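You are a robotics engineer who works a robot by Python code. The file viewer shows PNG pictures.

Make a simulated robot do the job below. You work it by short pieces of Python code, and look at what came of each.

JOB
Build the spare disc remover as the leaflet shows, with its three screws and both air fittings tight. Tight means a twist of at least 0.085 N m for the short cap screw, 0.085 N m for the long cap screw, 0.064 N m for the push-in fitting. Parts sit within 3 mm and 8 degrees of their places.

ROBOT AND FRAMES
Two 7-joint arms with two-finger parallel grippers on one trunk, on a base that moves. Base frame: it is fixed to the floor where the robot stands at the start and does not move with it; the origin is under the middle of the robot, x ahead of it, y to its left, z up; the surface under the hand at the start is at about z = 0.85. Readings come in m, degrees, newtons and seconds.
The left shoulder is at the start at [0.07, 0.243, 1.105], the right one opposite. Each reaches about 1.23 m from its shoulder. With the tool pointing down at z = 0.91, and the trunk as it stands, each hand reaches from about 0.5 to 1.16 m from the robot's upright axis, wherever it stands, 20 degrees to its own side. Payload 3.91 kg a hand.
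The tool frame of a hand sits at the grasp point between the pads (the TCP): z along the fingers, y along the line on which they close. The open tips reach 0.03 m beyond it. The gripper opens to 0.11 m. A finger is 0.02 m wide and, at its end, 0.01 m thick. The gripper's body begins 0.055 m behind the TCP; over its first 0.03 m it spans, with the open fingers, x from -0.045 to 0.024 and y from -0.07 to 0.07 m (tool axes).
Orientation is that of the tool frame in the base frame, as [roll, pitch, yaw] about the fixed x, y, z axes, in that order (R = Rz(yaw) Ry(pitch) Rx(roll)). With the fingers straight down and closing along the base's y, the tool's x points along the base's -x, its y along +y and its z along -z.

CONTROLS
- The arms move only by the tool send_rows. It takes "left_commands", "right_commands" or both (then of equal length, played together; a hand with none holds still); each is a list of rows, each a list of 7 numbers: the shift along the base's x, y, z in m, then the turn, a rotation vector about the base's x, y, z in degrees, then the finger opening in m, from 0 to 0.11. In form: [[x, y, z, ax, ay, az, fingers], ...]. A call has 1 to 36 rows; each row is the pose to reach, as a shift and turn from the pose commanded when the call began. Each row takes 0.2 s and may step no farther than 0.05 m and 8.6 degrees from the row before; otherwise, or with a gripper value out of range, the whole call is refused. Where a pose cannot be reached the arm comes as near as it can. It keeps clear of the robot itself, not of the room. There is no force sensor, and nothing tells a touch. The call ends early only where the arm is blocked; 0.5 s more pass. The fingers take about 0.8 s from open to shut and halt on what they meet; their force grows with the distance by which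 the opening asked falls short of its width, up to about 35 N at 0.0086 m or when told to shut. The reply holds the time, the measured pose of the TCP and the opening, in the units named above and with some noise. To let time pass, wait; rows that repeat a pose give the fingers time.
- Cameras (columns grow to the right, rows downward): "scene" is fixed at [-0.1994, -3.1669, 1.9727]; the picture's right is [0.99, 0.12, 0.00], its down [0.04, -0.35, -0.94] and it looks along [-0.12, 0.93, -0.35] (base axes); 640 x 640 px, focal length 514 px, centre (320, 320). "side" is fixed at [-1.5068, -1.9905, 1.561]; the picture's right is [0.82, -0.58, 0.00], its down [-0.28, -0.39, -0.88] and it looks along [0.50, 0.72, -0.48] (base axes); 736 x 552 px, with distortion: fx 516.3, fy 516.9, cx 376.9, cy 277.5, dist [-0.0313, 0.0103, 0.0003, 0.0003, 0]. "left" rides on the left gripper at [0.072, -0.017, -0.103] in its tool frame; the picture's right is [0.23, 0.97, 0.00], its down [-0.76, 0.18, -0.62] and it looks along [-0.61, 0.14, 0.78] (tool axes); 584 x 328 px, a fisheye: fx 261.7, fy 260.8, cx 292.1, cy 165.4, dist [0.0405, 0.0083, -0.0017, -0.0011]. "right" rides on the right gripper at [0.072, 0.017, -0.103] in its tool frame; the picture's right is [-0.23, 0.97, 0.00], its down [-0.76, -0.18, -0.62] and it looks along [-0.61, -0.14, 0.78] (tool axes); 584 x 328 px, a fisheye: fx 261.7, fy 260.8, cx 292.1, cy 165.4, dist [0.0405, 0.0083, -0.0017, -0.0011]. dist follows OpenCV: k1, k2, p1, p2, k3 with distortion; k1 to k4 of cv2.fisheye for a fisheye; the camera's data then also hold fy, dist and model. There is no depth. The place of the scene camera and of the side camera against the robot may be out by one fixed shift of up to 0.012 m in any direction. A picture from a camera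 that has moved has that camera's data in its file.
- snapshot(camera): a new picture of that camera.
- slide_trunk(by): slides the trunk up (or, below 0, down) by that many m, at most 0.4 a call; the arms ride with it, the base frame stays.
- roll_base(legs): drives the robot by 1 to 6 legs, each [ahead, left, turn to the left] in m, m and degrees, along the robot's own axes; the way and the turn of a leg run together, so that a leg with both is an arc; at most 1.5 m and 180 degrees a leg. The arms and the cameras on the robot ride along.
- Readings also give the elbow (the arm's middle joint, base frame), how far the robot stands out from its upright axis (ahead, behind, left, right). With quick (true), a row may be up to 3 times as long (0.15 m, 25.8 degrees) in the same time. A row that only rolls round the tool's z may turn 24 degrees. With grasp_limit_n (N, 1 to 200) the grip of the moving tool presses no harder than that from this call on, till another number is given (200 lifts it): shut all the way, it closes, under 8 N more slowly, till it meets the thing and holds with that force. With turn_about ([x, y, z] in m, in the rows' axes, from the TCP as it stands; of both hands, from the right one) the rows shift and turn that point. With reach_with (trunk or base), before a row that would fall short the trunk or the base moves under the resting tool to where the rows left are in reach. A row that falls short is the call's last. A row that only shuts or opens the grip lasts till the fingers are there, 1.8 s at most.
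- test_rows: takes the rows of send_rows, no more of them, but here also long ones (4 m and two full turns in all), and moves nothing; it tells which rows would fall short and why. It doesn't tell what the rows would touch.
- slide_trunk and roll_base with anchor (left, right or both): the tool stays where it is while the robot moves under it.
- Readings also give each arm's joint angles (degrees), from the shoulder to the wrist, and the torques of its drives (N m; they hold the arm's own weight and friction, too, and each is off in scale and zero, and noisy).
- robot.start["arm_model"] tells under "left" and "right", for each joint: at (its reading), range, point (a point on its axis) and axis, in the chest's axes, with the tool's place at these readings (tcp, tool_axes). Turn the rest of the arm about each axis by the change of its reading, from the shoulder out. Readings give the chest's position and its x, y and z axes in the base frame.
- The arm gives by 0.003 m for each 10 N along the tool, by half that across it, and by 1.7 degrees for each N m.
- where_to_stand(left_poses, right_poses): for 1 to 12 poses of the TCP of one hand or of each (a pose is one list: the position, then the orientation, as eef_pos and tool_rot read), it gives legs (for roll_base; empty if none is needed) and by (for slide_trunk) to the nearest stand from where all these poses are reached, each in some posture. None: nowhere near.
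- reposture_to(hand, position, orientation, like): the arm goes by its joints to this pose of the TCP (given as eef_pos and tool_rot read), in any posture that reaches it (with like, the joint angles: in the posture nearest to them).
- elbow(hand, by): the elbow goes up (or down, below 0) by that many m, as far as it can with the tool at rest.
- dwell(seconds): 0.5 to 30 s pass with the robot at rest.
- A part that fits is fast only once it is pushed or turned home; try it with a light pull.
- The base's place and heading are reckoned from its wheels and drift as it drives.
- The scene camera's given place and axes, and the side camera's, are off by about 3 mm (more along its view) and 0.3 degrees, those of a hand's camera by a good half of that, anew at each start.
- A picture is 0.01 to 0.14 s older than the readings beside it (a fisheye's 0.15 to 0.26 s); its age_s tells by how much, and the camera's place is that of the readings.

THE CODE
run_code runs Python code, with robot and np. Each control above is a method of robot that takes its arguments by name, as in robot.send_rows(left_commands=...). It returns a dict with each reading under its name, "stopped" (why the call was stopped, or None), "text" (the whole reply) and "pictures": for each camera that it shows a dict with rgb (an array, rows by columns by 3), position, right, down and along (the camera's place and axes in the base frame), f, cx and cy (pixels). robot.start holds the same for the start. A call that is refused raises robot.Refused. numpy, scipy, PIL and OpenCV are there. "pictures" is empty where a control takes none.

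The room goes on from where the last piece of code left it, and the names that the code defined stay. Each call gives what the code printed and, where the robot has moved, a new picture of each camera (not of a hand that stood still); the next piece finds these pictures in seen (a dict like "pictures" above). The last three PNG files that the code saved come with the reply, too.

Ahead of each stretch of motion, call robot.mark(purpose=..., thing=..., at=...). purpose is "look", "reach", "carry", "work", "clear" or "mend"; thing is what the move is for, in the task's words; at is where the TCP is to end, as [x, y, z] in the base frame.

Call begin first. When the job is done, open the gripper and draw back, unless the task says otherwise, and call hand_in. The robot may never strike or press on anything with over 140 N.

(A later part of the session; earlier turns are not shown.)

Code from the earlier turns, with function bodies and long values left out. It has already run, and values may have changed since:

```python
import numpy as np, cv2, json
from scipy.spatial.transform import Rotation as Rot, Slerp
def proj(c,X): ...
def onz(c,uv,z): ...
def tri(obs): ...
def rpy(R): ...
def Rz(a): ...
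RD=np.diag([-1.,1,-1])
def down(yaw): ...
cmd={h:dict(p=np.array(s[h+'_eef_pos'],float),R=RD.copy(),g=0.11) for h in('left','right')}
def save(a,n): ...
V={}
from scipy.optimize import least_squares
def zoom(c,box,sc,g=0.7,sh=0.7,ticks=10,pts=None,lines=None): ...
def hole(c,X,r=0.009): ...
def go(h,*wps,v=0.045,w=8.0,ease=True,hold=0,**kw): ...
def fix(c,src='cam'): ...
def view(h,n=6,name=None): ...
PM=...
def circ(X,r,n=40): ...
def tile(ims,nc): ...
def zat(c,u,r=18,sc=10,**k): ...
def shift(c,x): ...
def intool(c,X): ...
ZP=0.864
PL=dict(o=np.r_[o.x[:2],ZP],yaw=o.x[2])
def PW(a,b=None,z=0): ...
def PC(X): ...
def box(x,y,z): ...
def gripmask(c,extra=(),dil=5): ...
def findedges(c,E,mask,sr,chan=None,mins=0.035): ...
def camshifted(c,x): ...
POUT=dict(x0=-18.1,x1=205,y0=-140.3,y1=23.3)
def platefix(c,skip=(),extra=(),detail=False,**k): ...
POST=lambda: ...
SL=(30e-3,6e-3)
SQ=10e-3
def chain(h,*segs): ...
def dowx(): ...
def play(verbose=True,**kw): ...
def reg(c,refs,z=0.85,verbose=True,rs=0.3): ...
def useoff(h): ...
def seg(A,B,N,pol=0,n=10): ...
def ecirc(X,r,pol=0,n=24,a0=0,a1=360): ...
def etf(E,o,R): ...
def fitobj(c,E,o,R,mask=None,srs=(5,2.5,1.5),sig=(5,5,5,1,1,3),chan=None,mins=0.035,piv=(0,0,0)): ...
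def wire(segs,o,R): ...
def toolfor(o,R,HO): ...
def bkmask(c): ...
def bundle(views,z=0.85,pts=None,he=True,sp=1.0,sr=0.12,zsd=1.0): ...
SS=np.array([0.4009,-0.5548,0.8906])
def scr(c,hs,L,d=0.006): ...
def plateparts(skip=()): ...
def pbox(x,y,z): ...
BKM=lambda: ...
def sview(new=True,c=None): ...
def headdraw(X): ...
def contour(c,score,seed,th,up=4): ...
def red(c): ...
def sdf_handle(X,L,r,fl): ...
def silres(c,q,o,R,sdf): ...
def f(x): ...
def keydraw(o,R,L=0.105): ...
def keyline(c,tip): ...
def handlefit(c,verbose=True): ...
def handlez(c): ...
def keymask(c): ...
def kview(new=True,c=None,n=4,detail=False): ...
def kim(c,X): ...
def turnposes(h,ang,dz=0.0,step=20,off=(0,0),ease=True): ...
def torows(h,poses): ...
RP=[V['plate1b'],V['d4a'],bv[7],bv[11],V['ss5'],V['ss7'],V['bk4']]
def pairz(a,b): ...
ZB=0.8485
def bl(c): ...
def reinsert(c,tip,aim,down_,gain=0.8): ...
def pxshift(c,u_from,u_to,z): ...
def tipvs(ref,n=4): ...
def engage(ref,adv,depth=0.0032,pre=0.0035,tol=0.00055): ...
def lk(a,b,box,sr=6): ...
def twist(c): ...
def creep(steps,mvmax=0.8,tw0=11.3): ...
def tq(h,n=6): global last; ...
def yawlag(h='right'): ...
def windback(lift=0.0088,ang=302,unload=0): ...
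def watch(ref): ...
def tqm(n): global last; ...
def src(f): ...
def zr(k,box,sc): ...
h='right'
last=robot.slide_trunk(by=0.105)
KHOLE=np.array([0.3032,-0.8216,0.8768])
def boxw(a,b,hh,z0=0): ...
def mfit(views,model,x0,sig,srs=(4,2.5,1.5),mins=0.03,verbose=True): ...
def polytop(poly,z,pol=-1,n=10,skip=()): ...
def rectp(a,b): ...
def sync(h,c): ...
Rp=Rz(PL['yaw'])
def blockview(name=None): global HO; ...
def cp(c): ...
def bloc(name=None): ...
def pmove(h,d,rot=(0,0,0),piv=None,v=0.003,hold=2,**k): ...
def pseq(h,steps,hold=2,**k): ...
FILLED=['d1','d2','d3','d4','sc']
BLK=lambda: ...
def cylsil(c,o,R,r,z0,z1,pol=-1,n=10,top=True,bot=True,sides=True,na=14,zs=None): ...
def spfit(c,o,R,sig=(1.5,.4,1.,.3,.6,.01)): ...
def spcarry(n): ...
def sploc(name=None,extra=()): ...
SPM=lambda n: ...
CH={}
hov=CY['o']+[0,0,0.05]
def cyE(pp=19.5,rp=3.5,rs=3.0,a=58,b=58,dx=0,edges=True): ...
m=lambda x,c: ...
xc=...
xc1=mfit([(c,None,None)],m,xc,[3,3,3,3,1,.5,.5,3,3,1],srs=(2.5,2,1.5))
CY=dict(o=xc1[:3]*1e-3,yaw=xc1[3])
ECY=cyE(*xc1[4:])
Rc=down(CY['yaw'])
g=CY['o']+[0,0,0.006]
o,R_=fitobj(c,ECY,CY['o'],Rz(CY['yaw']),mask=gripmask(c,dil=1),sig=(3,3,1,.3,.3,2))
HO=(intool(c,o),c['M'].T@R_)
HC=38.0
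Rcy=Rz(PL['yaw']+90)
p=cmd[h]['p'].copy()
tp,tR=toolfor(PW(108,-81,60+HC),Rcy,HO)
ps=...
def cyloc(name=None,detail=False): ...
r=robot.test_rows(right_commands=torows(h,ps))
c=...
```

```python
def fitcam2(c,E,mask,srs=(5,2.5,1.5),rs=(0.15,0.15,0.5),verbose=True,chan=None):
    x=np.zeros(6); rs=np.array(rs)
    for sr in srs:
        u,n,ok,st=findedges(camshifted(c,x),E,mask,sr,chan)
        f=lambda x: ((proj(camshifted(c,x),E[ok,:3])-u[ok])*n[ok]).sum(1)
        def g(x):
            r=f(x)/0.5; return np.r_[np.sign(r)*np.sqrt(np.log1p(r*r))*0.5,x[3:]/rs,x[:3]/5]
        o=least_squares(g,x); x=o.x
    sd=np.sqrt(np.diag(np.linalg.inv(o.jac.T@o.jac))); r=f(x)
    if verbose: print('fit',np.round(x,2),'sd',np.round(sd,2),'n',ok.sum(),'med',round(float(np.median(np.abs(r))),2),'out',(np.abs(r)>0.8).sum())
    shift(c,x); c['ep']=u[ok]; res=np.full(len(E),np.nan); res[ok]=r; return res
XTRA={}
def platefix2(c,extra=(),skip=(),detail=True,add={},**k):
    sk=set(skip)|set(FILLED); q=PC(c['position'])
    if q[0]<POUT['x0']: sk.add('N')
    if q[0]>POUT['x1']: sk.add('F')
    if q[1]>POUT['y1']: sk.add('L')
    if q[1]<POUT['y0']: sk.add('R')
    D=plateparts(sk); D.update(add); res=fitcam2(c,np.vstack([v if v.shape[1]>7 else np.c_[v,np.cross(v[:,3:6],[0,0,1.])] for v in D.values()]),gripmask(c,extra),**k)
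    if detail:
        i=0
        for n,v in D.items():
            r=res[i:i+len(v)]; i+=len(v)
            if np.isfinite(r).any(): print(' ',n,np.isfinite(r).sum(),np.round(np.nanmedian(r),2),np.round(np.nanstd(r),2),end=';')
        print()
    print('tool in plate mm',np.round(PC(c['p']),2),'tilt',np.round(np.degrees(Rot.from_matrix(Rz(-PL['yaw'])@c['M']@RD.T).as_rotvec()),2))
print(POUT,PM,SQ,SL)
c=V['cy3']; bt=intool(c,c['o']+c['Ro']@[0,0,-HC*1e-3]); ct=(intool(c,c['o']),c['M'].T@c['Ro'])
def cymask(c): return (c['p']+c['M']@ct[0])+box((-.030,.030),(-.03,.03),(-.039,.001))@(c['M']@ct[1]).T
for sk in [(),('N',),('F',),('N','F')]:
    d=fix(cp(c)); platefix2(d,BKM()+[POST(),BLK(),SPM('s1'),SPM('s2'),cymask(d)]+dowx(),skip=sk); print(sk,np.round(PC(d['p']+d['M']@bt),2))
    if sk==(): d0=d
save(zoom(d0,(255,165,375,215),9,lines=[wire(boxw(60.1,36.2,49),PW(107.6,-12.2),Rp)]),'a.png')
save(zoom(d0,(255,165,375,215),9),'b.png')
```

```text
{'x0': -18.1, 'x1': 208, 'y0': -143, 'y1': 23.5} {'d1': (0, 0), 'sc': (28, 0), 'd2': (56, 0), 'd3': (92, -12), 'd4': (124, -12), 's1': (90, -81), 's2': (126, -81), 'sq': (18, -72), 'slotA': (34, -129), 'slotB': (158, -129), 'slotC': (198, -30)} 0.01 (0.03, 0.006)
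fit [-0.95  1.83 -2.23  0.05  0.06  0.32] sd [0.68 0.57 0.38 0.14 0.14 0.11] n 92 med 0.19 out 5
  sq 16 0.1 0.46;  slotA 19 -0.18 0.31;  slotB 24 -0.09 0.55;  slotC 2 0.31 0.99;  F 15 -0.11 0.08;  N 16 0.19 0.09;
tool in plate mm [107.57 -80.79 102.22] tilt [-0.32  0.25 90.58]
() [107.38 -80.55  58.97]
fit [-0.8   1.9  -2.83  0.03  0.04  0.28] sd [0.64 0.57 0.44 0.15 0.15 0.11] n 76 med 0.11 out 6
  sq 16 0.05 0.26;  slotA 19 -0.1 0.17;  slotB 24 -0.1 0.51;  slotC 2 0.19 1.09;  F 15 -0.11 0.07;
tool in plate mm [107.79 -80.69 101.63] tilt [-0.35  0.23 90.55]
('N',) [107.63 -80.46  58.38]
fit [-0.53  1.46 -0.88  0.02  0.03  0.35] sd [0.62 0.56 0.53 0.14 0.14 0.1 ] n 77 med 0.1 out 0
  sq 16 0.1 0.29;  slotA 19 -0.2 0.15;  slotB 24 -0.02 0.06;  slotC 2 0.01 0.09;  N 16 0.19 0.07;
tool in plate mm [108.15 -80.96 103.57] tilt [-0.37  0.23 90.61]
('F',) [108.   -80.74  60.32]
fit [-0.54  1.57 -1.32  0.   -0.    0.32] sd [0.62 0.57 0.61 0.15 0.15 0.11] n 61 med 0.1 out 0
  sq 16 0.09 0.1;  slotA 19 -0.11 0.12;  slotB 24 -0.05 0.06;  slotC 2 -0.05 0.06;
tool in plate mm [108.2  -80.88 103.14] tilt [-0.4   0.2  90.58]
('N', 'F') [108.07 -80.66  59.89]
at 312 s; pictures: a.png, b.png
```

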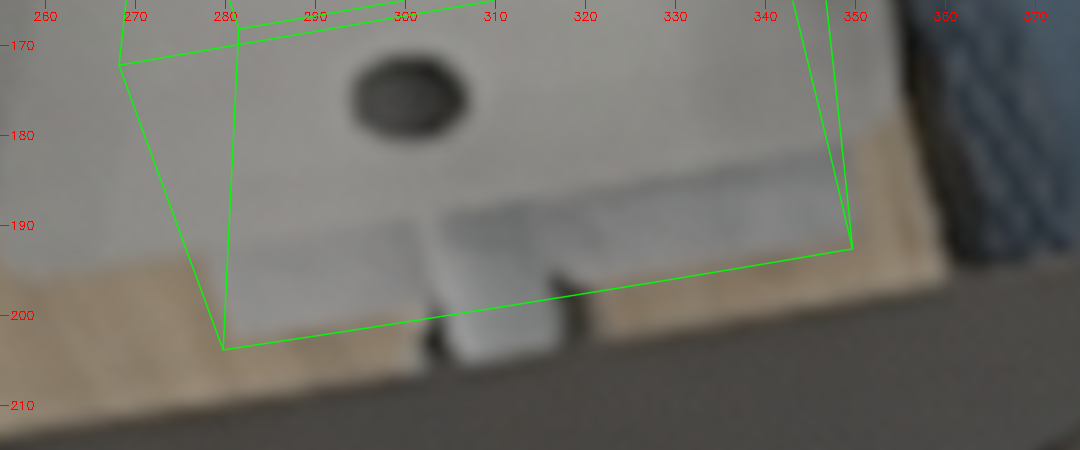

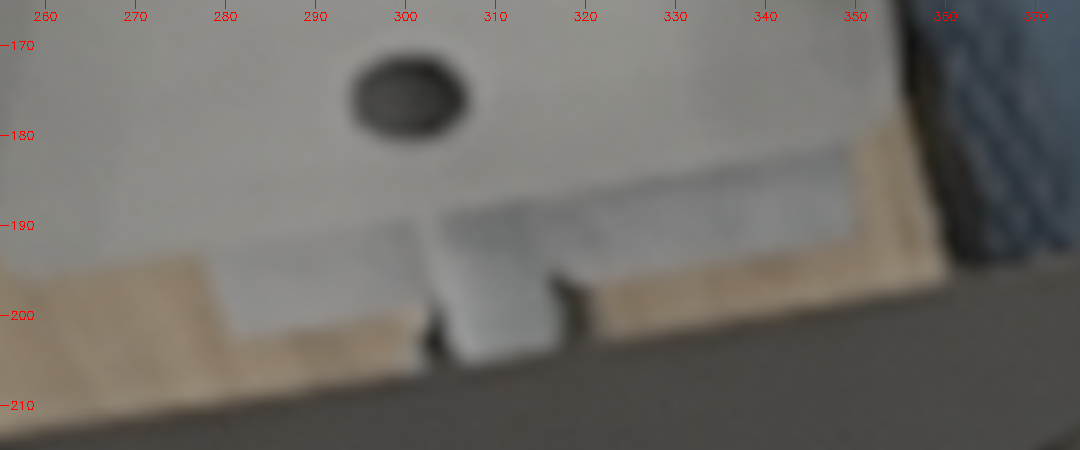

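```python
d=fix(cp(c)); platefix2(d,BKM()+[POST(),BLK(),SPM('s1'),SPM('s2'),cymask(d)]+dowx(),skip=('F',),detail=False)
E=plateparts(())['F']; u,n,ok,st=findedges(d,E,gripmask(d),3); print(np.round(PC(onz(d,u[ok],ZP))[:,0],1))
POUT['x1']=float(np.median(PC(onz(d,u[ok],ZP))[:,0]))
def cyloc(name=None,detail=False):
    c=view(h,6,name)
    platefix2(c,BKM()+[POST(),BLK(),SPM('s1'),SPM('s2'),cymask(c)]+dowx(),detail=detail)
    o,R_=fitobj(c,ECY,c['p']+c['M']@HO[0],c['M']@HO[1],mask=gripmask(c,dil=1),sig=(1,.3,1,.3,.7,.3),srs=(3,2,1.5))
    a1=PC(o+R_@[0,0,-HC*1e-3]); rr=np.array(rpy(Rp.T@R_@Rz(-90))); print('bottom',np.round(a1,2),'rot',np.round(rr,2),'tq',last[h+'_joint torques'][:3]); c['o']=o; c['Ro']=R_
    return c,a1,rr
pmove(h,(0,-0.3,-6.8),(0.3,-0.1,-0.55),(0,0,0.044))
c,b,rr=cyloc('cy4',True)
```

```text
fit [-0.53  1.46 -0.88  0.02  0.03  0.35] sd [0.62 0.56 0.53 0.14 0.14 0.1 ] n 77 med 0.1 out 0
tool in plate mm [108.15 -80.96 103.57] tilt [-0.37  0.23 90.61]
[209.7 209.6 209.7 209.6 209.6 209.7 209.5 209.7 209.6 209.7 209.6 209.6 209.7 209.7 209.7]
right pos [ 0.8632 -0.0502  0.962 ] err mm [ 0.2 -2.5  1.2] rot err [-0.   0.4  0.2] open 0.058 q [82.1, 27.2, -78.7, 87.6, 82.3, -97.1, -5.9] t 312.8
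cam-tool [ 0.8618 -0.0494  0.9611] vs reading mm [-1.4  0.8 -0.9] vs cmd [-1.1 -1.7  0.3] rot [-0.03  0.23  0.29]
fit [ 0.44  0.93 -0.37  0.02  0.02  0.26] sd [0.6  0.53 0.33 0.14 0.14 0.1 ] n 94 med 0.1 out 0
  sq 16 0.05 0.22;  slotA 24 -0.19 0.13;  slotB 24 -0.06 0.08;  F 14 -0.02 0.06;  N 16 0.1 0.07;
tool in plate mm [107.35 -83.    96.75] tilt [ 0.05  0.11 90.13]
obj [-0.15 -0.03  0.34  0.13 -0.03  0.04] sd [0.15 0.05 0.23 0.2  0.24 0.11] n 79 / 104 med 0.19 out 1
bottom [107.12 -82.46  53.45] rot [0.21 0.25 0.05] tq [59.88, -1.14, 19.69]
at 313 s; pictures: scene, right, side
```

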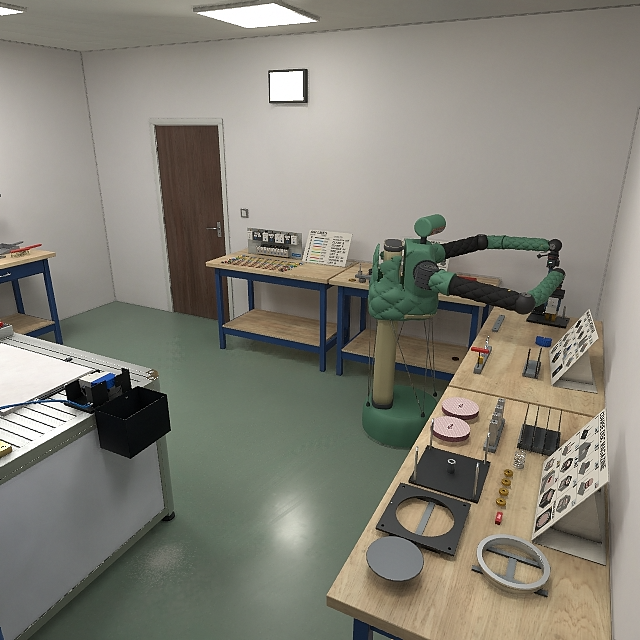

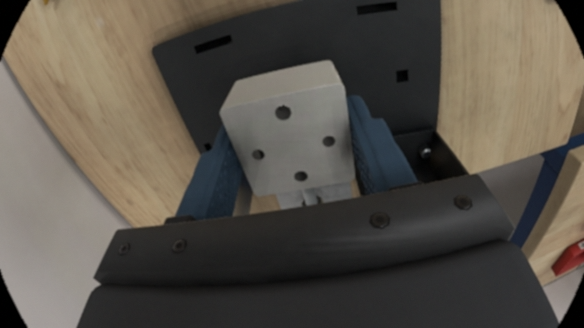

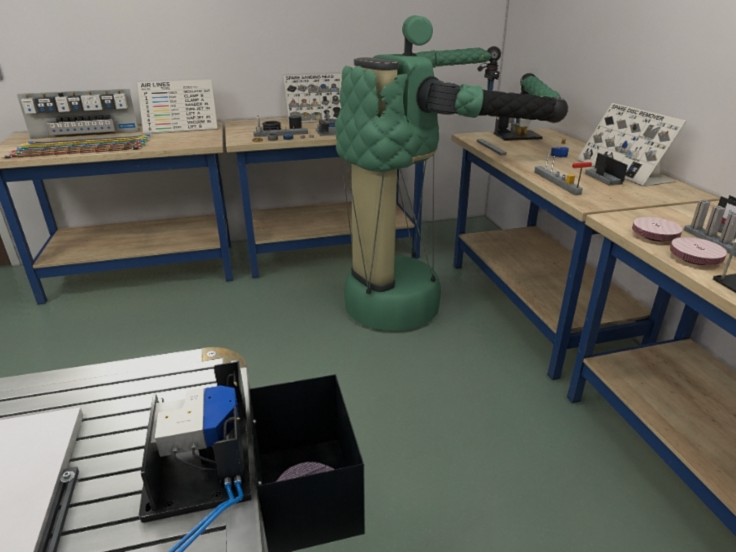

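```python
pseq(h,[((0.8,1.3,-0.7),2)])
c,b,rr=cyloc('cy5'); e=np.array([108.1,-81.1,0])-b
if np.hypot(*e[:2])<1.0:
    pseq(h,[((e[0]*.6,e[1]*.6,-1.2),1.2),((e[0]*.6,e[1]*.6,-b[2]+46.5),1.8)])
    c,b,rr=cyloc('cy6')
```

```text
right pos [ 0.8647 -0.0483  0.9608] err mm [ 0.5 -1.5  0.7] rot err [-0.2 -0.1  0.2] open 0.058 q [82.2, 27.1, -78.7, 87.5, 81.9, -96.8, -5.9] t 313.5
cam-tool [ 0.8647 -0.0477  0.9609] vs reading mm [-0.   0.6  0.1] vs cmd [ 0.5 -0.9  0.8] rot [ 0.04 -0.07  0.26]
fit [-0.8  -0.08 -0.8   0.03  0.07  0.25] sd [0.62 0.54 0.35 0.14 0.14 0.11] n 88 med 0.11 out 0
tool in plate mm [108.46 -81.71  96.11] tilt [ 0.04 -0.18 90.08]
obj [-0.13 -0.04  0.27  0.1  -0.17  0.03] sd [0.14 0.05 0.22 0.19 0.23 0.11] n 80 / 104 med 0.17 out 0
bottom [108.4  -80.92  52.74] rot [ 0.53  0.03 -0.02] tq [60.98, 0.56, 19.75]
right pos [ 0.8632 -0.0495  0.957 ] err mm [-0.8 -2.7  3.1] rot err [0.  0.  0.2] open 0.058 q [81.8, 27.1, -78.8, 87.3, 81.7, -96.6, -6.1] t 315.0
cam-tool [ 0.8652 -0.0496  0.956 ] vs reading mm [ 2.  -0.1 -1. ] vs cmd [ 1.2 -2.7  2.1] rot [0.03 0.1  0.2 ]
fit [-1.09  1.64 -0.91  0.02  0.01  0.37] sd [0.59 0.52 0.32 0.14 0.14 0.1 ] n 89 med 0.1 out 0
tool in plate mm [108.72 -81.69  91.07] tilt [ 0.06 -0.05 90.14]
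obj [-0.11 -0.05  0.29  0.12 -0.16  0.03] sd [0.14 0.05 0.21 0.19 0.23 0.11] n 81 / 104 med 0.19 out 0
bottom [108.58 -80.94  47.72] rot [0.45 0.15 0.04] tq [56.85, 0.28, 17.5]
at 315 s; pictures: scene, right, side
```

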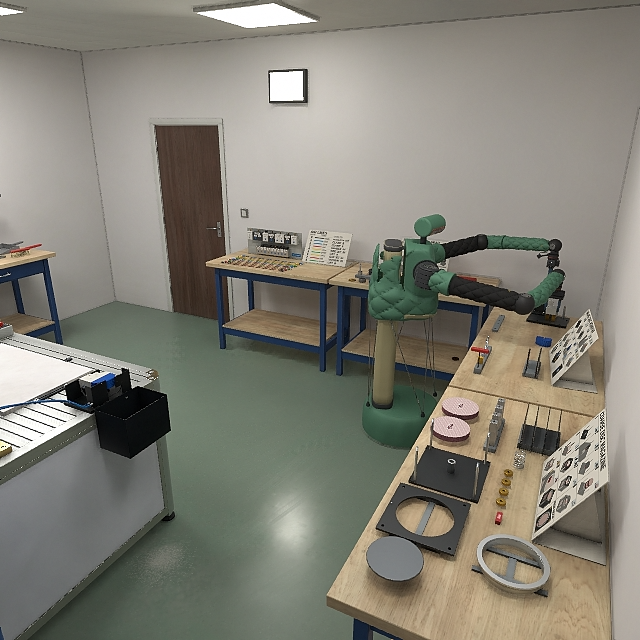

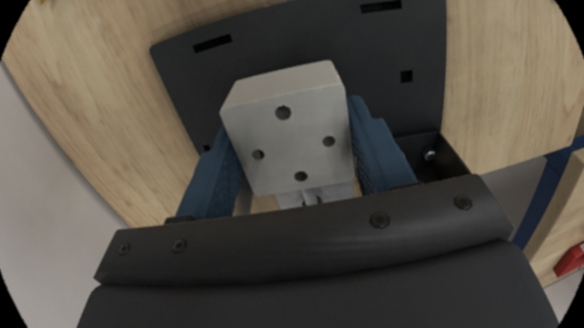

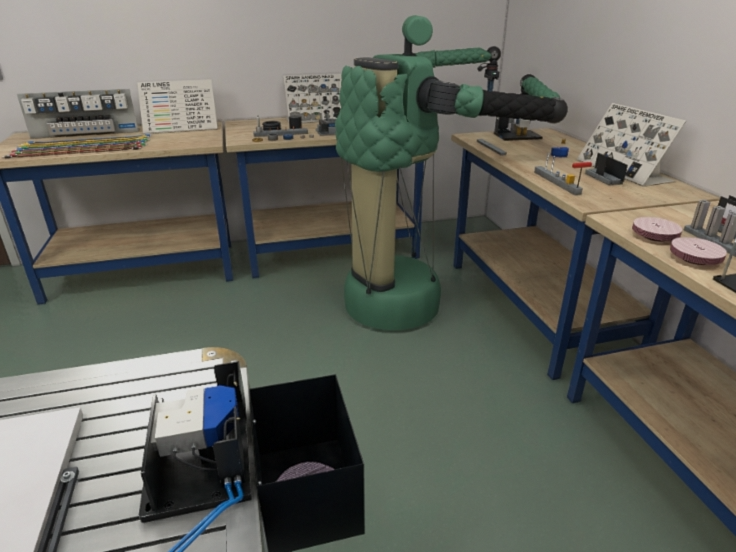

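```python
pseq(h,[((-0.2,0,-4),2)])
c,b,rr=cyloc('cy7')
d=V['cy3']; d=fix(cp(d)); o,R_=fitobj(d,ECY,d['p']+d['M']@HO[0],d['M']@HO[1],mask=gripmask(d,dil=1),sig=(1,.3,1,.3,.7,.3),srs=(3,2,1.5))
mfit([(d,None,None)],lambda x,c: etf(seg((-29.2,-25,-x[0]),(-29.2,25,-x[0]),(-1,0,0),-1,20),o,R_),[38],[3])
mfit([(d,None,None)],lambda x,c: etf(seg((-x[0],-25,0),(-x[0],25,0),(-1,0,0),0,20),o,R_),[29],[3],mins=0.01,srs=(2,1.5))
cl=view('left',8,'cy7L')
save(zat(cl,PW(108,-81,50),40,10,g=0.6),'a.png')
# spacer heights from the pictures at the plate
d=V['sp15']; platefix2(d,BKM()+[POST(),BLK(),SPM('s1'),SPM('s2')]+dowx(),detail=False)
save(zoom(d,(255,80,335,210),8,lines=[[circ(PW(n,z),.011) for n in('s1','s2') for z in(46,)],[circ(PW(n,51.5),.0058) for n in('s1','s2')]]),'b.png')
```

```text
right pos [ 0.8632 -0.0493  0.957 ] err mm [-0.6 -2.5  7.1] rot err [-0.1 -0.   0.2] open 0.058 q [81.8, 27.0, -78.8, 87.2, 81.7, -96.7, -6.1] t 316.1
cam-tool [ 0.8652 -0.0494  0.9559] vs reading mm [ 2.  -0.1 -1.1] vs cmd [ 1.3 -2.6  6. ] rot [-0.09  0.13  0.2 ]
fit [-1.12  1.55 -0.91  0.02  0.01  0.37] sd [0.59 0.52 0.32 0.14 0.14 0.1 ] n 90 med 0.11 out 0
tool in plate mm [108.61 -81.63  91.03] tilt [-0.05  0.02 90.14]
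obj [-0.1  -0.05  0.25  0.09 -0.13  0.01] sd [0.14 0.05 0.22 0.2  0.23 0.11] n 80 / 104 med 0.2 out 1
bottom [108.51 -80.97  47.65] rot [0.31 0.09 0.03] tq [48.9, -2.5, 12.04]
obj [-0.19 -0.01  0.39  0.19 -0.    0.05] sd [0.15 0.05 0.22 0.2  0.24 0.11] n 78 / 104 med 0.2 out 0
mfit [37.31] 
  sd [0.17] n [20] med 0.05 out 0
mfit [28.25] 
  sd [0.04] n [20] med 0.15 out 0
cam-tool [0.9305 0.2892 1.0672] vs reading mm [-0.2  0.5 -2.1] vs cmd [-1.   2.7 -0.8] rot [-0.19 -0.14 -0.08]
fit [-0.77 -0.91 -1.13  0.02  0.01  0.4 ] sd [0.66 0.55 0.6  0.15 0.15 0.3 ] n 41 med 0.29 out 3
tool in plate mm [ 90.31 -80.54  52.78] tilt [-0.2  -0.12  0.41]
at 316 s; pictures: scene, side, a.png, b.png
```

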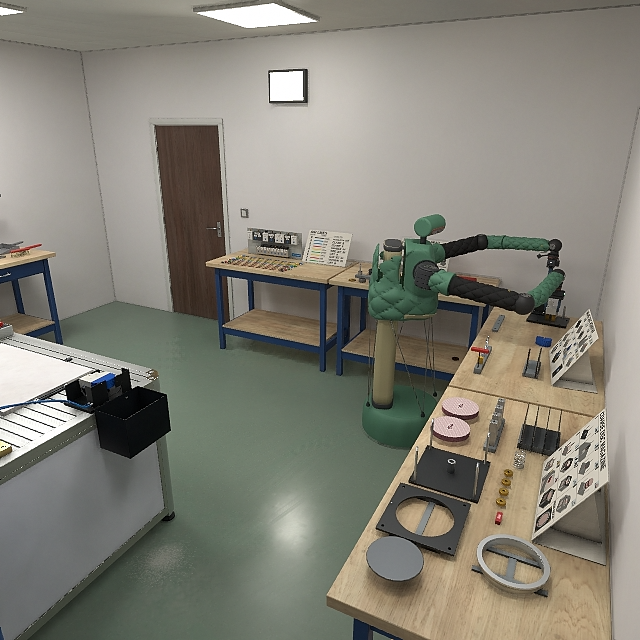

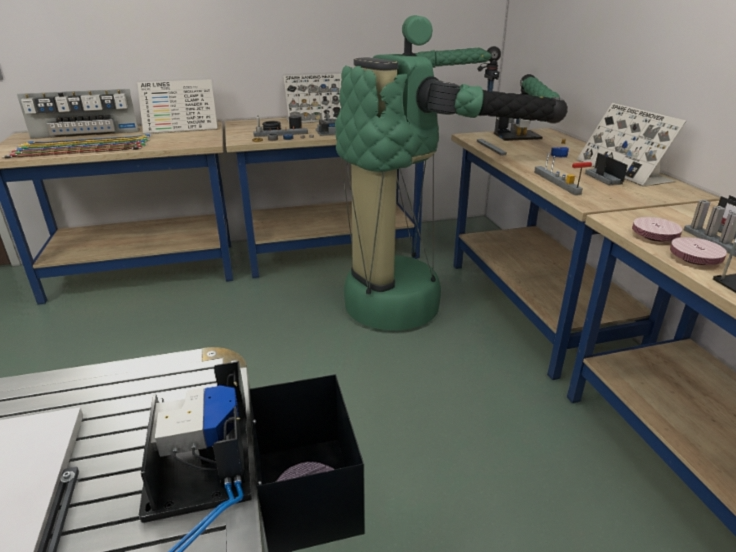

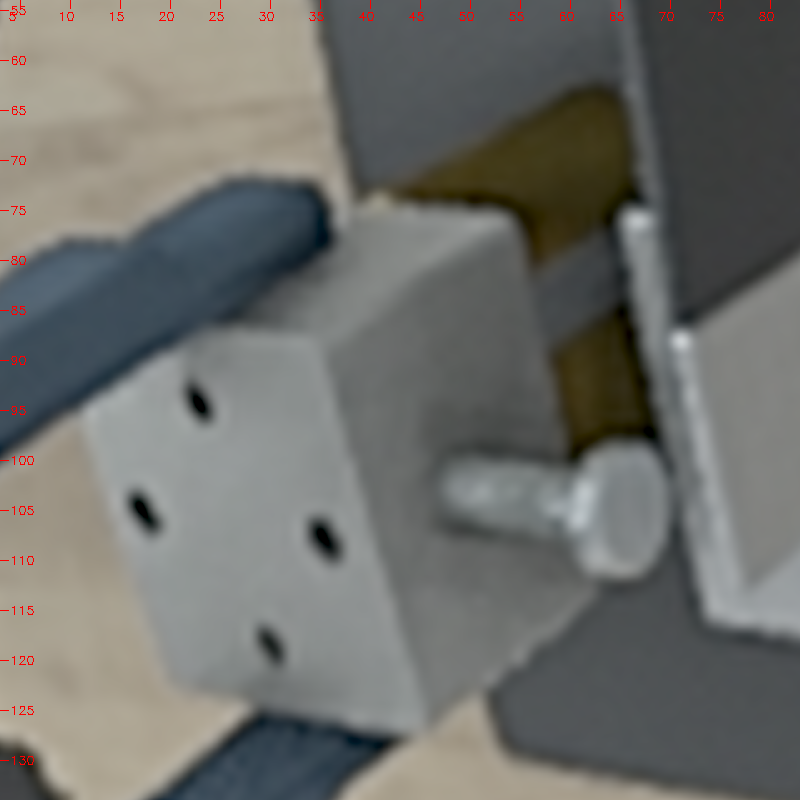

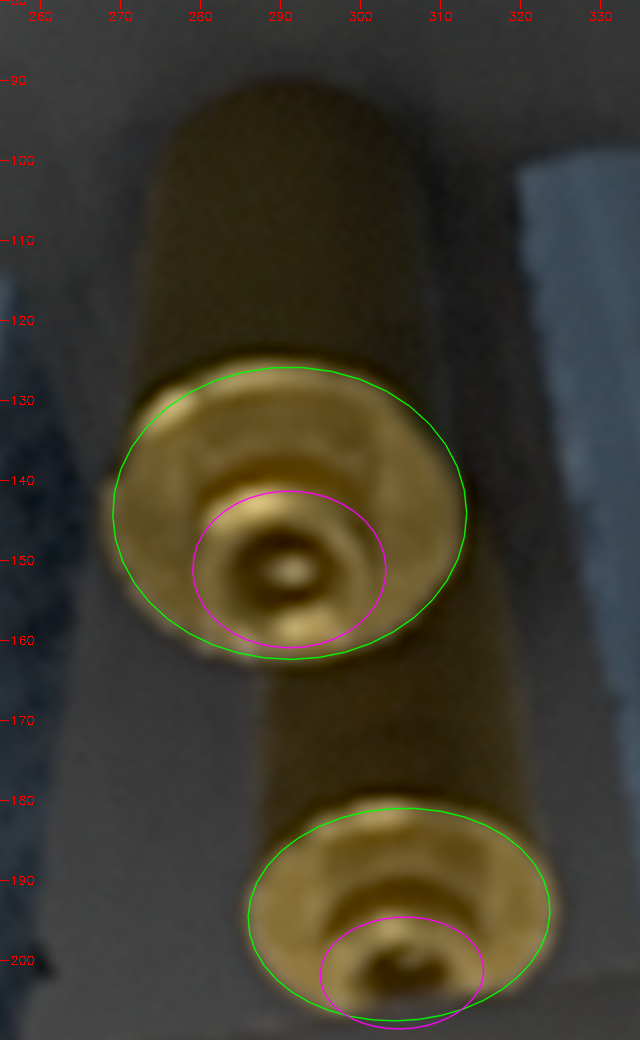

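```python
CYP=dict(o=c['o'].copy(),R=Rcy.copy()); print(PC(CYP['o']))
robot.mark(purpose='clear',thing='cylinder',at=list(map(float,cmd[h]['p']+[0,0,0.04])))
go(h,(cmd[h]['p']+[0,0,0.0055],None,0.072),hold=1,verbose=False)
c=view(h,5,'cy8'); useoff(h)
p=cmd[h]['p'].copy(); LS1=np.array([0.3854,-0.5981,0.952]); Rl=down(160); hov=LS1+[0,0,0.030+0.014]
robot.mark(purpose='reach',thing='long cap screw',at=list(map(float,LS1+[0,0,0.022])))
ps=chain(h,([(p+[0,0,0.036],None,None)],dict(v=0.018,ease=False)),([(p+[-0.03,-0.04,0.06],down(70),0.066),(hov+[0.03,0.035,0.03],Rl,0.024),(hov,None,None)],dict(v=0.044)))
r=robot.test_rows(right_commands=torows(h,ps)); print(r['text'][:300], len(ps))
if 'every row' in r['text']:
    play(right=ps+[ps[-1]]*2)
    c=view('right',8,'ls1')
    save(zoom(c,(200,30,400,170),6,lines=[circ(LS1,.005)]),'a.png')
```

```text
[108.5645 -81.1735  85.647 ]
cam-tool [ 0.8626 -0.049   0.9541] vs reading mm [ 0.3 -0.3 -1.3] vs cmd [-1.3 -2.3 -1.3] rot [-0.24  0.08  0.2 ]
every row is in reach 21
right pos [ 0.3877 -0.5984  0.9977] err mm [ 2.3 -0.3  1.7] rot err [0.2 0.2 0.1] open 0.0239 q [77.9, 112.1, -77.7, 134.6, 94.0, -87.4, -137.2] t 323.0
cam-tool [ 0.3886 -0.5984  0.9964] vs reading mm [ 0.9 -0.  -1.3] vs cmd [ 3.2 -0.3  0.4] rot [0.24 0.29 0.23]
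at 323 s; pictures: scene, right, side, a.png
```

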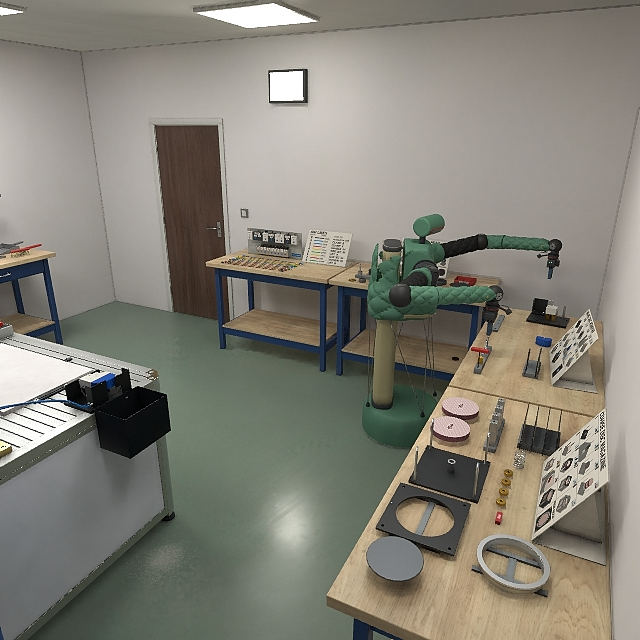

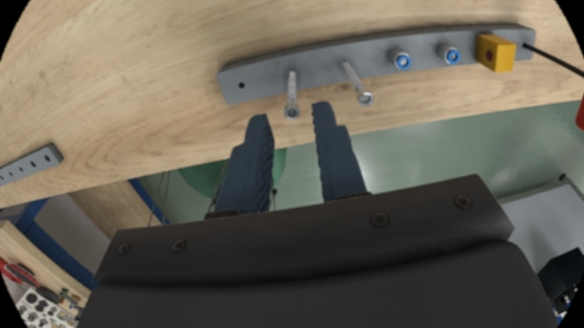

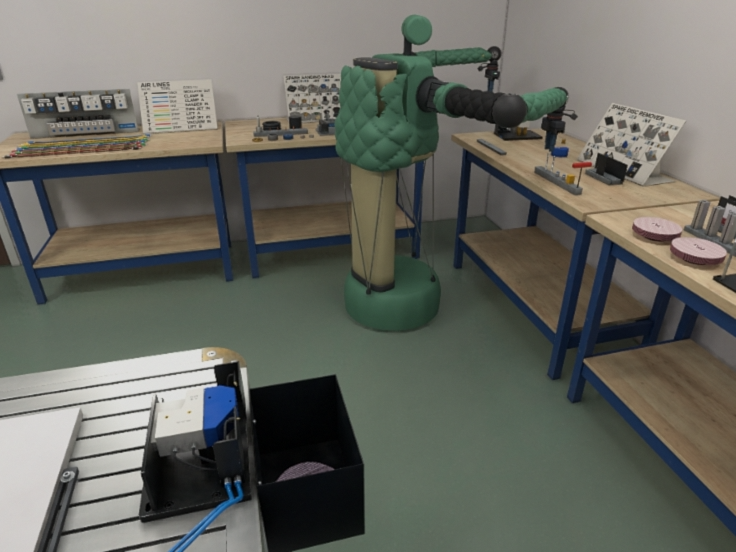

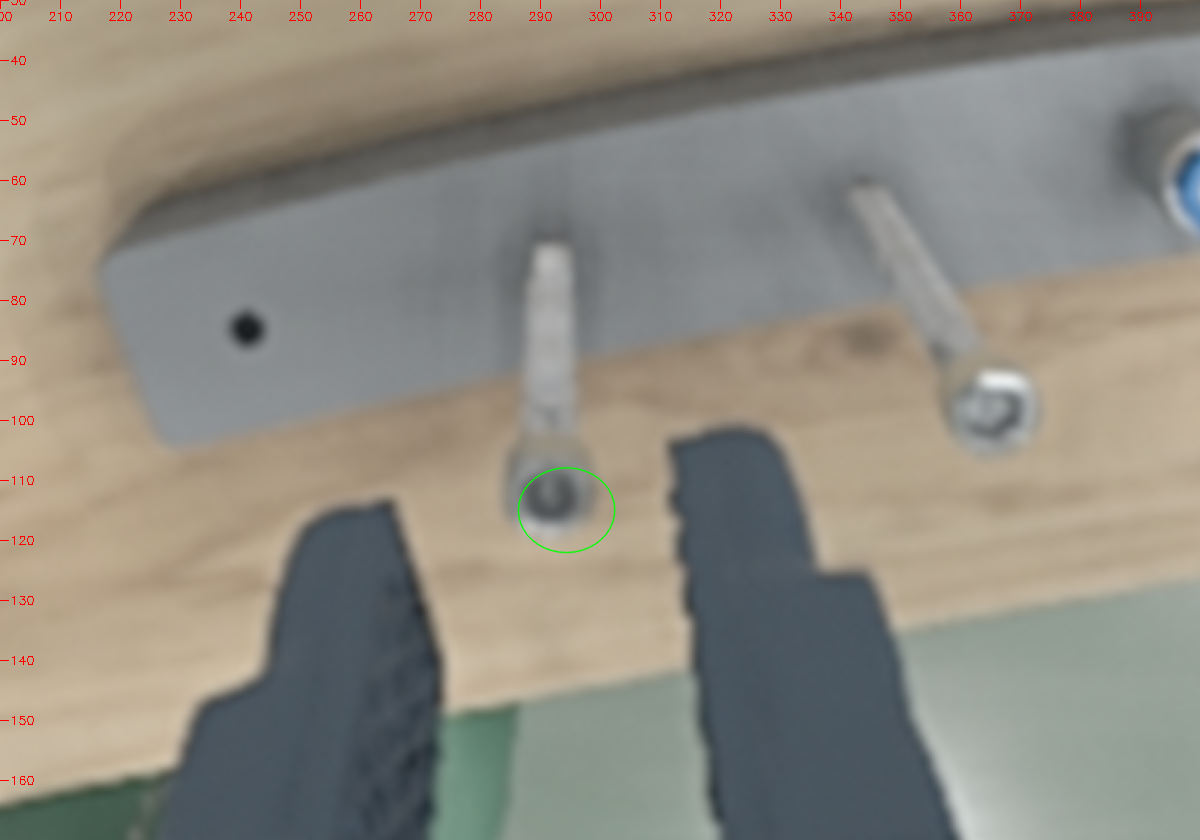

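```python
c=V['ls1']
for refs in (['rackB1'],['ss1'],['k1'],['k4']):
    d=fix(cp(c)); print(refs); reg(d,[V[k] for k in refs],0.85)
d=fix(cp(c)); 
Hs=hole(d,onz(d,(241.2,84.8),0.8768)[0],0.006); print(Hs,'SS',SS)
for k in('rackB1','ss1','ss2'):
    print(k,proj(V[k],[LS1,(0.370,-0.641,0.952)]))
save(tile([zat(V['rackB1'],LS1,14,12),zat(V['rackB1'],(0.370,-0.641,0.952),14,12),zat(V['ss1'],LS1,14,12),zat(c,(291.5,112.5),14,12),zat(c,(365,98),14,12),zat(V['ss1'],(0.370,-0.641,0.952),14,12)],3),'a.png')
```

```text
['rackB1']
reg [-4.27 -0.78 -0.3   0.14 -0.17 -0.05] sd [0.13 0.09 0.06] n 123 rms 0.72 tool [ 0.3846 -0.5989  0.996 ] true-raw [ 359.7 -659.1 1059.8]
['ss1']
reg [-4.03 -0.09  0.64 -0.01 -0.07 -0.02] sd [1.31 1.03 1.03] n 5 rms 0.43 tool [ 0.3847 -0.5985  0.9969] true-raw [ 359.8 -658.7 1060.7]
['k1']
reg [-3.06  0.31  0.61  0.04 -0.03 -0.01] sd [1.18 1.44 1.59] n 6 rms 0.35 tool [ 0.3856 -0.598   0.997 ] true-raw [ 360.7 -658.2 1060.8]
['k4']
reg [-1.62 -2.72 -1.13  0.03  0.02 -0.13] sd [1.45 1.43 2.02] n 5 rms 0.67 tool [ 0.387  -0.601   0.9953] true-raw [ 362.1 -661.2 1059.1]
(array([ 0.4039, -0.5544,  0.8768]), np.float64(0.0054373359495942936)) SS [ 0.4009 -0.5548  0.8906]
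rackB1 [[370.7887  65.9379]
 [317.2322  75.8682]]
ss1 [[253.1771  68.6323]
 [212.6301 -27.2225]]
ss2 [[239.6877 106.4297]
 [161.9735 -61.6585]]
at 323 s; pictures: a.png
```

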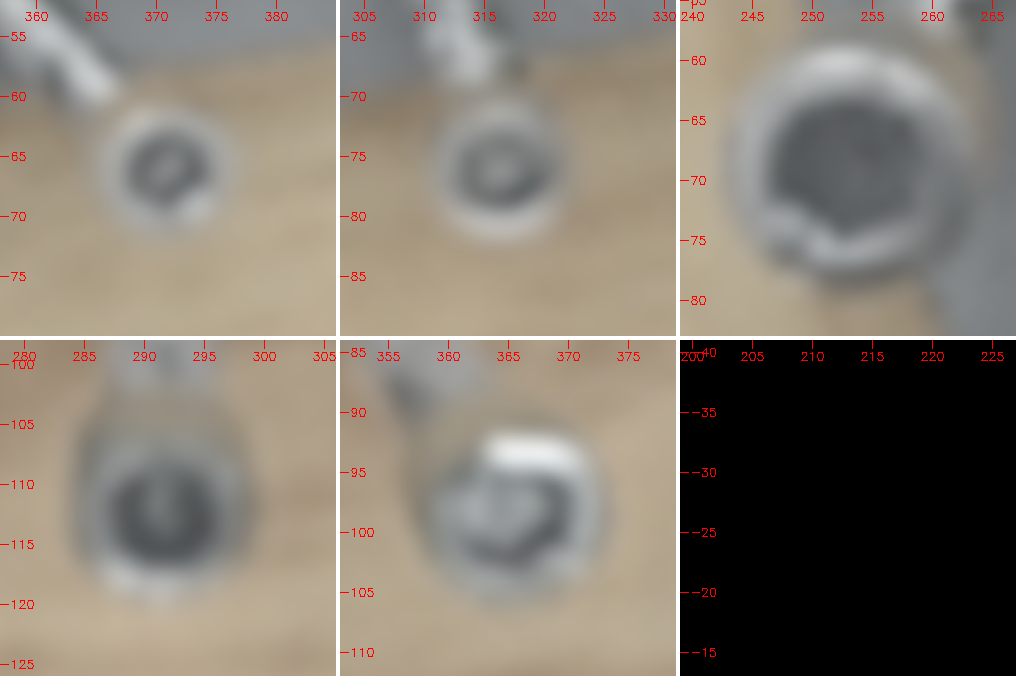

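```python
c=fix(V['ls1']); reg(c,[V['rackB1'],V['ss1'],V['k1']],0.85)
LS1,e=tri([(V['rackB1'],(370.8,66.2)),(c,(291.6,112.6)),(V['ss1'],(252.6,68.5))]); print(LS1,e)
LS2,e=tri([(V['rackB1'],(316.3,76.3)),(c,(365.6,99))]); print(LS2,e)
Hs=hole(c,onz(c,(241.2,84.8),0.8768)[0],0.006); print(Hs)
dr=(KHOLE-Hs[0])/6; print(np.linalg.norm(dr),[Hs[0]+dr*i for i in range(7)])
B1=Hs[0]+dr; B2=Hs[0]+2*dr; print('lean',intool(c,LS1)*1e3,intool(c,B1)*1e3,intool(c,LS2)*1e3,intool(c,B2)*1e3)
def scw(top,bot,rh=4.5,hh=6,rs=2.5):
    z=(top-bot)/np.linalg.norm(top-bot); return [circ(top,rh*1e-3),circ(top-z*hh*1e-3,rh*1e-3),circ(bot,rs*1e-3)]
save(zoom(c,(270,50,385,125),10,lines=[scw(LS1,B1)+scw(LS2,B2)]),'a.png')
```

```text
reg [-4.03 -0.9  -0.35  0.17 -0.11 -0.06] sd [0.13 0.09 0.06] n 134 rms 1.27 tool [ 0.3848 -0.599   0.996 ] true-raw [ 359.9 -659.2 1059.8]
[ 0.385  -0.5985  0.9537] [array([-0.1,  0.1]), array([-0.1,  0. ]), array([ 0.2, -0. ])]
[ 0.3693 -0.6416  0.9538] [array([ 0., -0.]), array([ 0.1, -0. ])]
(array([ 0.4004, -0.5546,  0.8768]), np.float64(0.005434993784527796))
0.04735220053884361 [array([ 0.4004, -0.5546,  0.8768]), array([ 0.3842, -0.5991,  0.8768]), array([ 0.368 , -0.6436,  0.8768]), array([ 0.3518, -0.6881,  0.8768]), array([ 0.3356, -0.7326,  0.8768]), array([ 0.3194, -0.7771,  0.8768]), array([ 0.3032, -0.8216,  0.8768])]
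lean [ 0.2508 -0.2557 42.3586] [  0.1833   1.0303 119.2352] [ 0.1414 45.6201 41.9676] [  0.0246  48.3815 118.9666]
at 323 s; pictures: a.png
```

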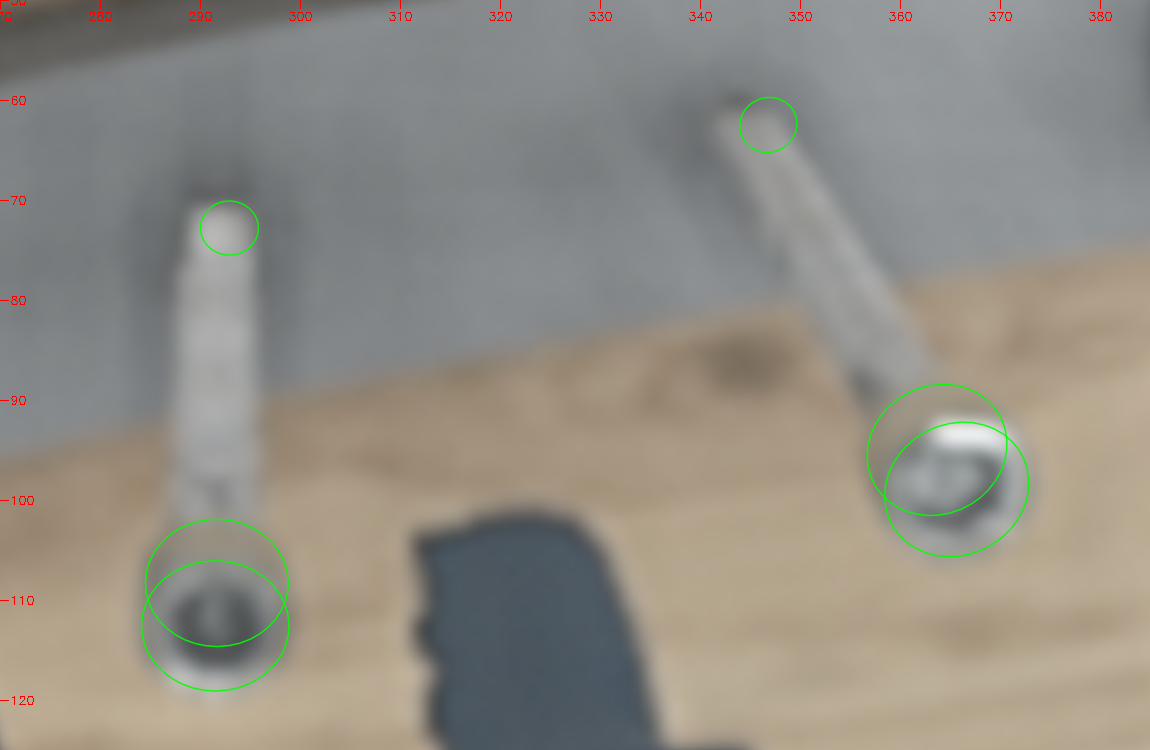

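```python
sync(h,c); g=LS1+[0,0,0.0225]
ps=chain(h,([(g,None,0.02)],dict(v=0.007,ease=False)))
play(right=ps+[ps[-1]]*2)
c=view('right',4,'ls2'); reg(c,[V['ls1']],0.85); e=intool(c,LS1); print('head in tool',e*1e3)
if abs(e[0])>0.0012 or abs(e[1])>0.0009 or abs(e[2]-0.0225)>0.0009:
    go(h,(cmd[h]['p']+(g-c['p'])*0.85,None,0.016),ease=False,hold=1,verbose=False)
go(h,(None,None,0.0),hold=1,grasp_limit_n=25)
c=view('right',6,'ls3'); reg(c,[V['ls1'],V['ls2']],0.85); e=intool(c,LS1); print('head in tool',e*1e3)
B1=LS1*[1,1,0]+[0,0,0.8768]
save(zoom(c,(255,65,330,150),11,lines=[scw(LS1,B1)]),'a.png')
```

```text
right pos [ 0.3855 -0.5985  0.9764] err mm [0.5 0.  0.2] rot err [0.1 0.1 0.2] open 0.02 q [76.6, 112.2, -79.6, 134.9, 91.9, -84.7, -137.0] t 324.1
cam-tool [ 0.3874 -0.5978  0.9764] vs reading mm [ 1.9  0.7 -0. ] vs cmd [2.5 0.7 0.2] rot [0.08 0.01 0.15]
reg [-2.33  0.33  0.07  0.18 -0.09 -0.  ] sd [0.07 0.05 0.03] n 152 rms 0.66 tool [ 0.3853 -0.5972  0.9765] true-raw [ 360.2 -657.8 1060.1]
head in tool [ 0.1763  1.4722 22.7798]
right pos [ 0.3858 -0.5984  0.9769] err mm [1.1 1.2 1. ] rot err [-0.2  0.1  0.1] open 0.0085 q [76.5, 112.1, -79.5, 134.8, 91.8, -84.8, -137.0] t 326.0
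cam-tool [ 0.3866 -0.5997  0.9773] vs reading mm [ 0.8 -1.3  0.4] vs cmd [ 1.9 -0.1  1.4] rot [-0.2   0.12  0.23]
reg [-1.96  1.11 -1.55  0.23 -0.09 -0.07] sd [0.04 0.03 0.02] n 299 rms 0.63 tool [ 0.3848 -0.5981  0.9758] true-raw [ 360.  -657.6 1059.7]
head in tool [ 0.2707  0.3212 22.1124]
at 326 s; pictures: scene, right, side, a.png
```

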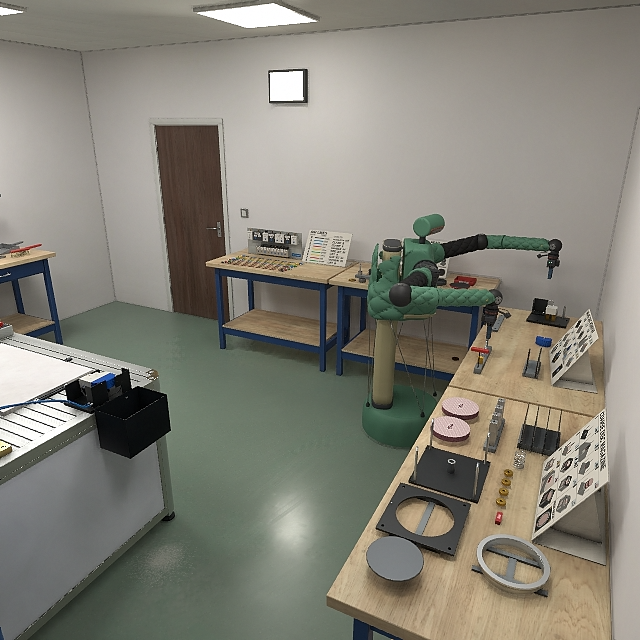

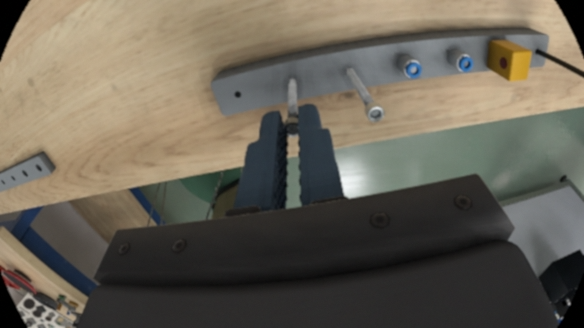

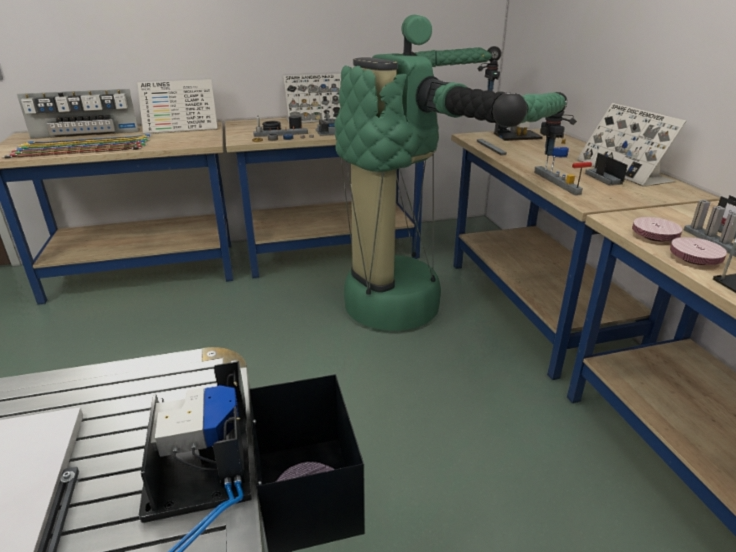

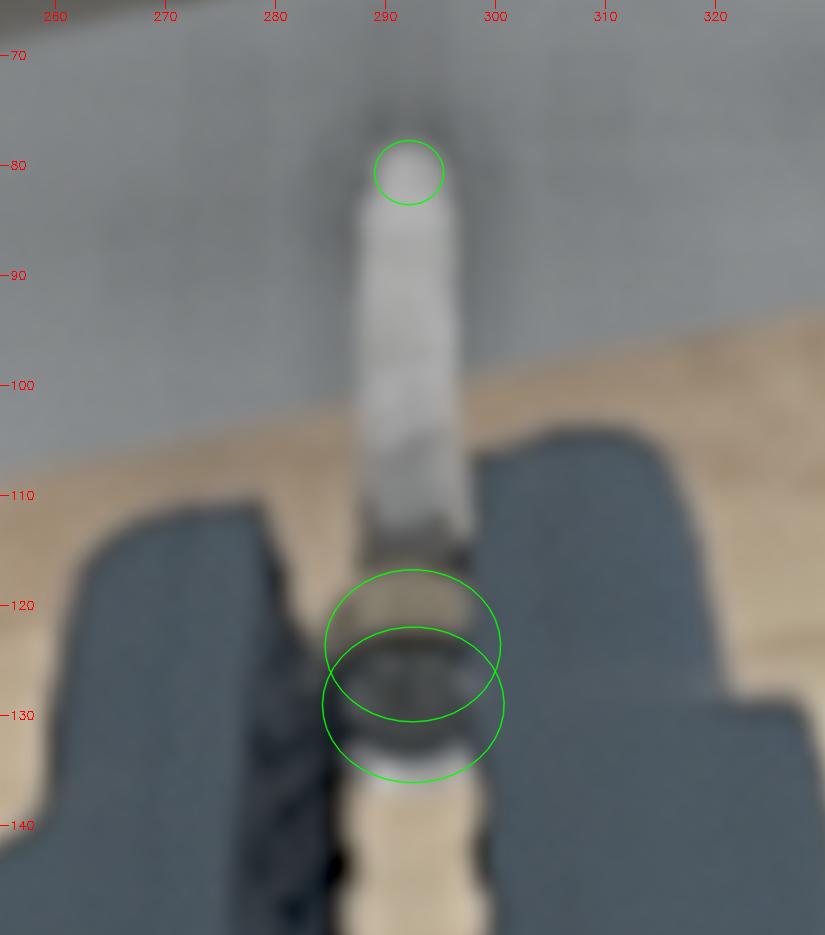

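```python
HEAD=e.copy(); AX0=c['M'].T@np.array([0,0,-1.]); print(AX0)
robot.mark(purpose='carry',thing='long cap screw',at=list(map(float,PW(126,-81,85.6+10+22))))
p=cmd[h]['p'].copy()
ps=chain(h,([(p+[0,0,0.028],None,None)],dict(v=0.008,ease=False)),([(p+[0,0,0.042],None,None)],dict(v=0.014,ease=False)))
play(right=ps+[ps[-1]]*2)
c=view('right',8,'ls4'); reg(c,[V['ls1'],V['ls2']],0.85)
T=lambda L: c['p']+c['M']@(HEAD+AX0*L*1e-3)
save(zoom(c,(262,55,322,145),11,lines=[scw(T(0),T(96)),[circ(T(101),.0025)],[circ(T(91),.0025)]]),'a.png')
save(zoom(c,(262,55,322,145),11),'b.png')
```

```text
[0.0006 0.0003 1.    ]
right pos [ 0.3861 -0.6004  1.0166] err mm [ 1.4 -0.8 -1.3] rot err [-0.2  0.1  0.1] open 0.0085 q [77.7, 112.3, -74.3, 134.5, 95.9, -89.6, -137.3] t 327.8
cam-tool [ 0.3867 -0.5999  1.0164] vs reading mm [ 0.6  0.5 -0.2] vs cmd [ 2.  -0.2 -1.5] rot [-0.19  0.14  0.12]
reg [-2.33  0.48 -0.51  0.21 -0.13  0.06] sd [0.05 0.04 0.02] n 324 rms 0.71 tool [ 0.3846 -0.5991  1.0159] true-raw [ 359.7 -658.6 1057.8]
at 328 s; pictures: scene, right, side, a.png, b.png
```

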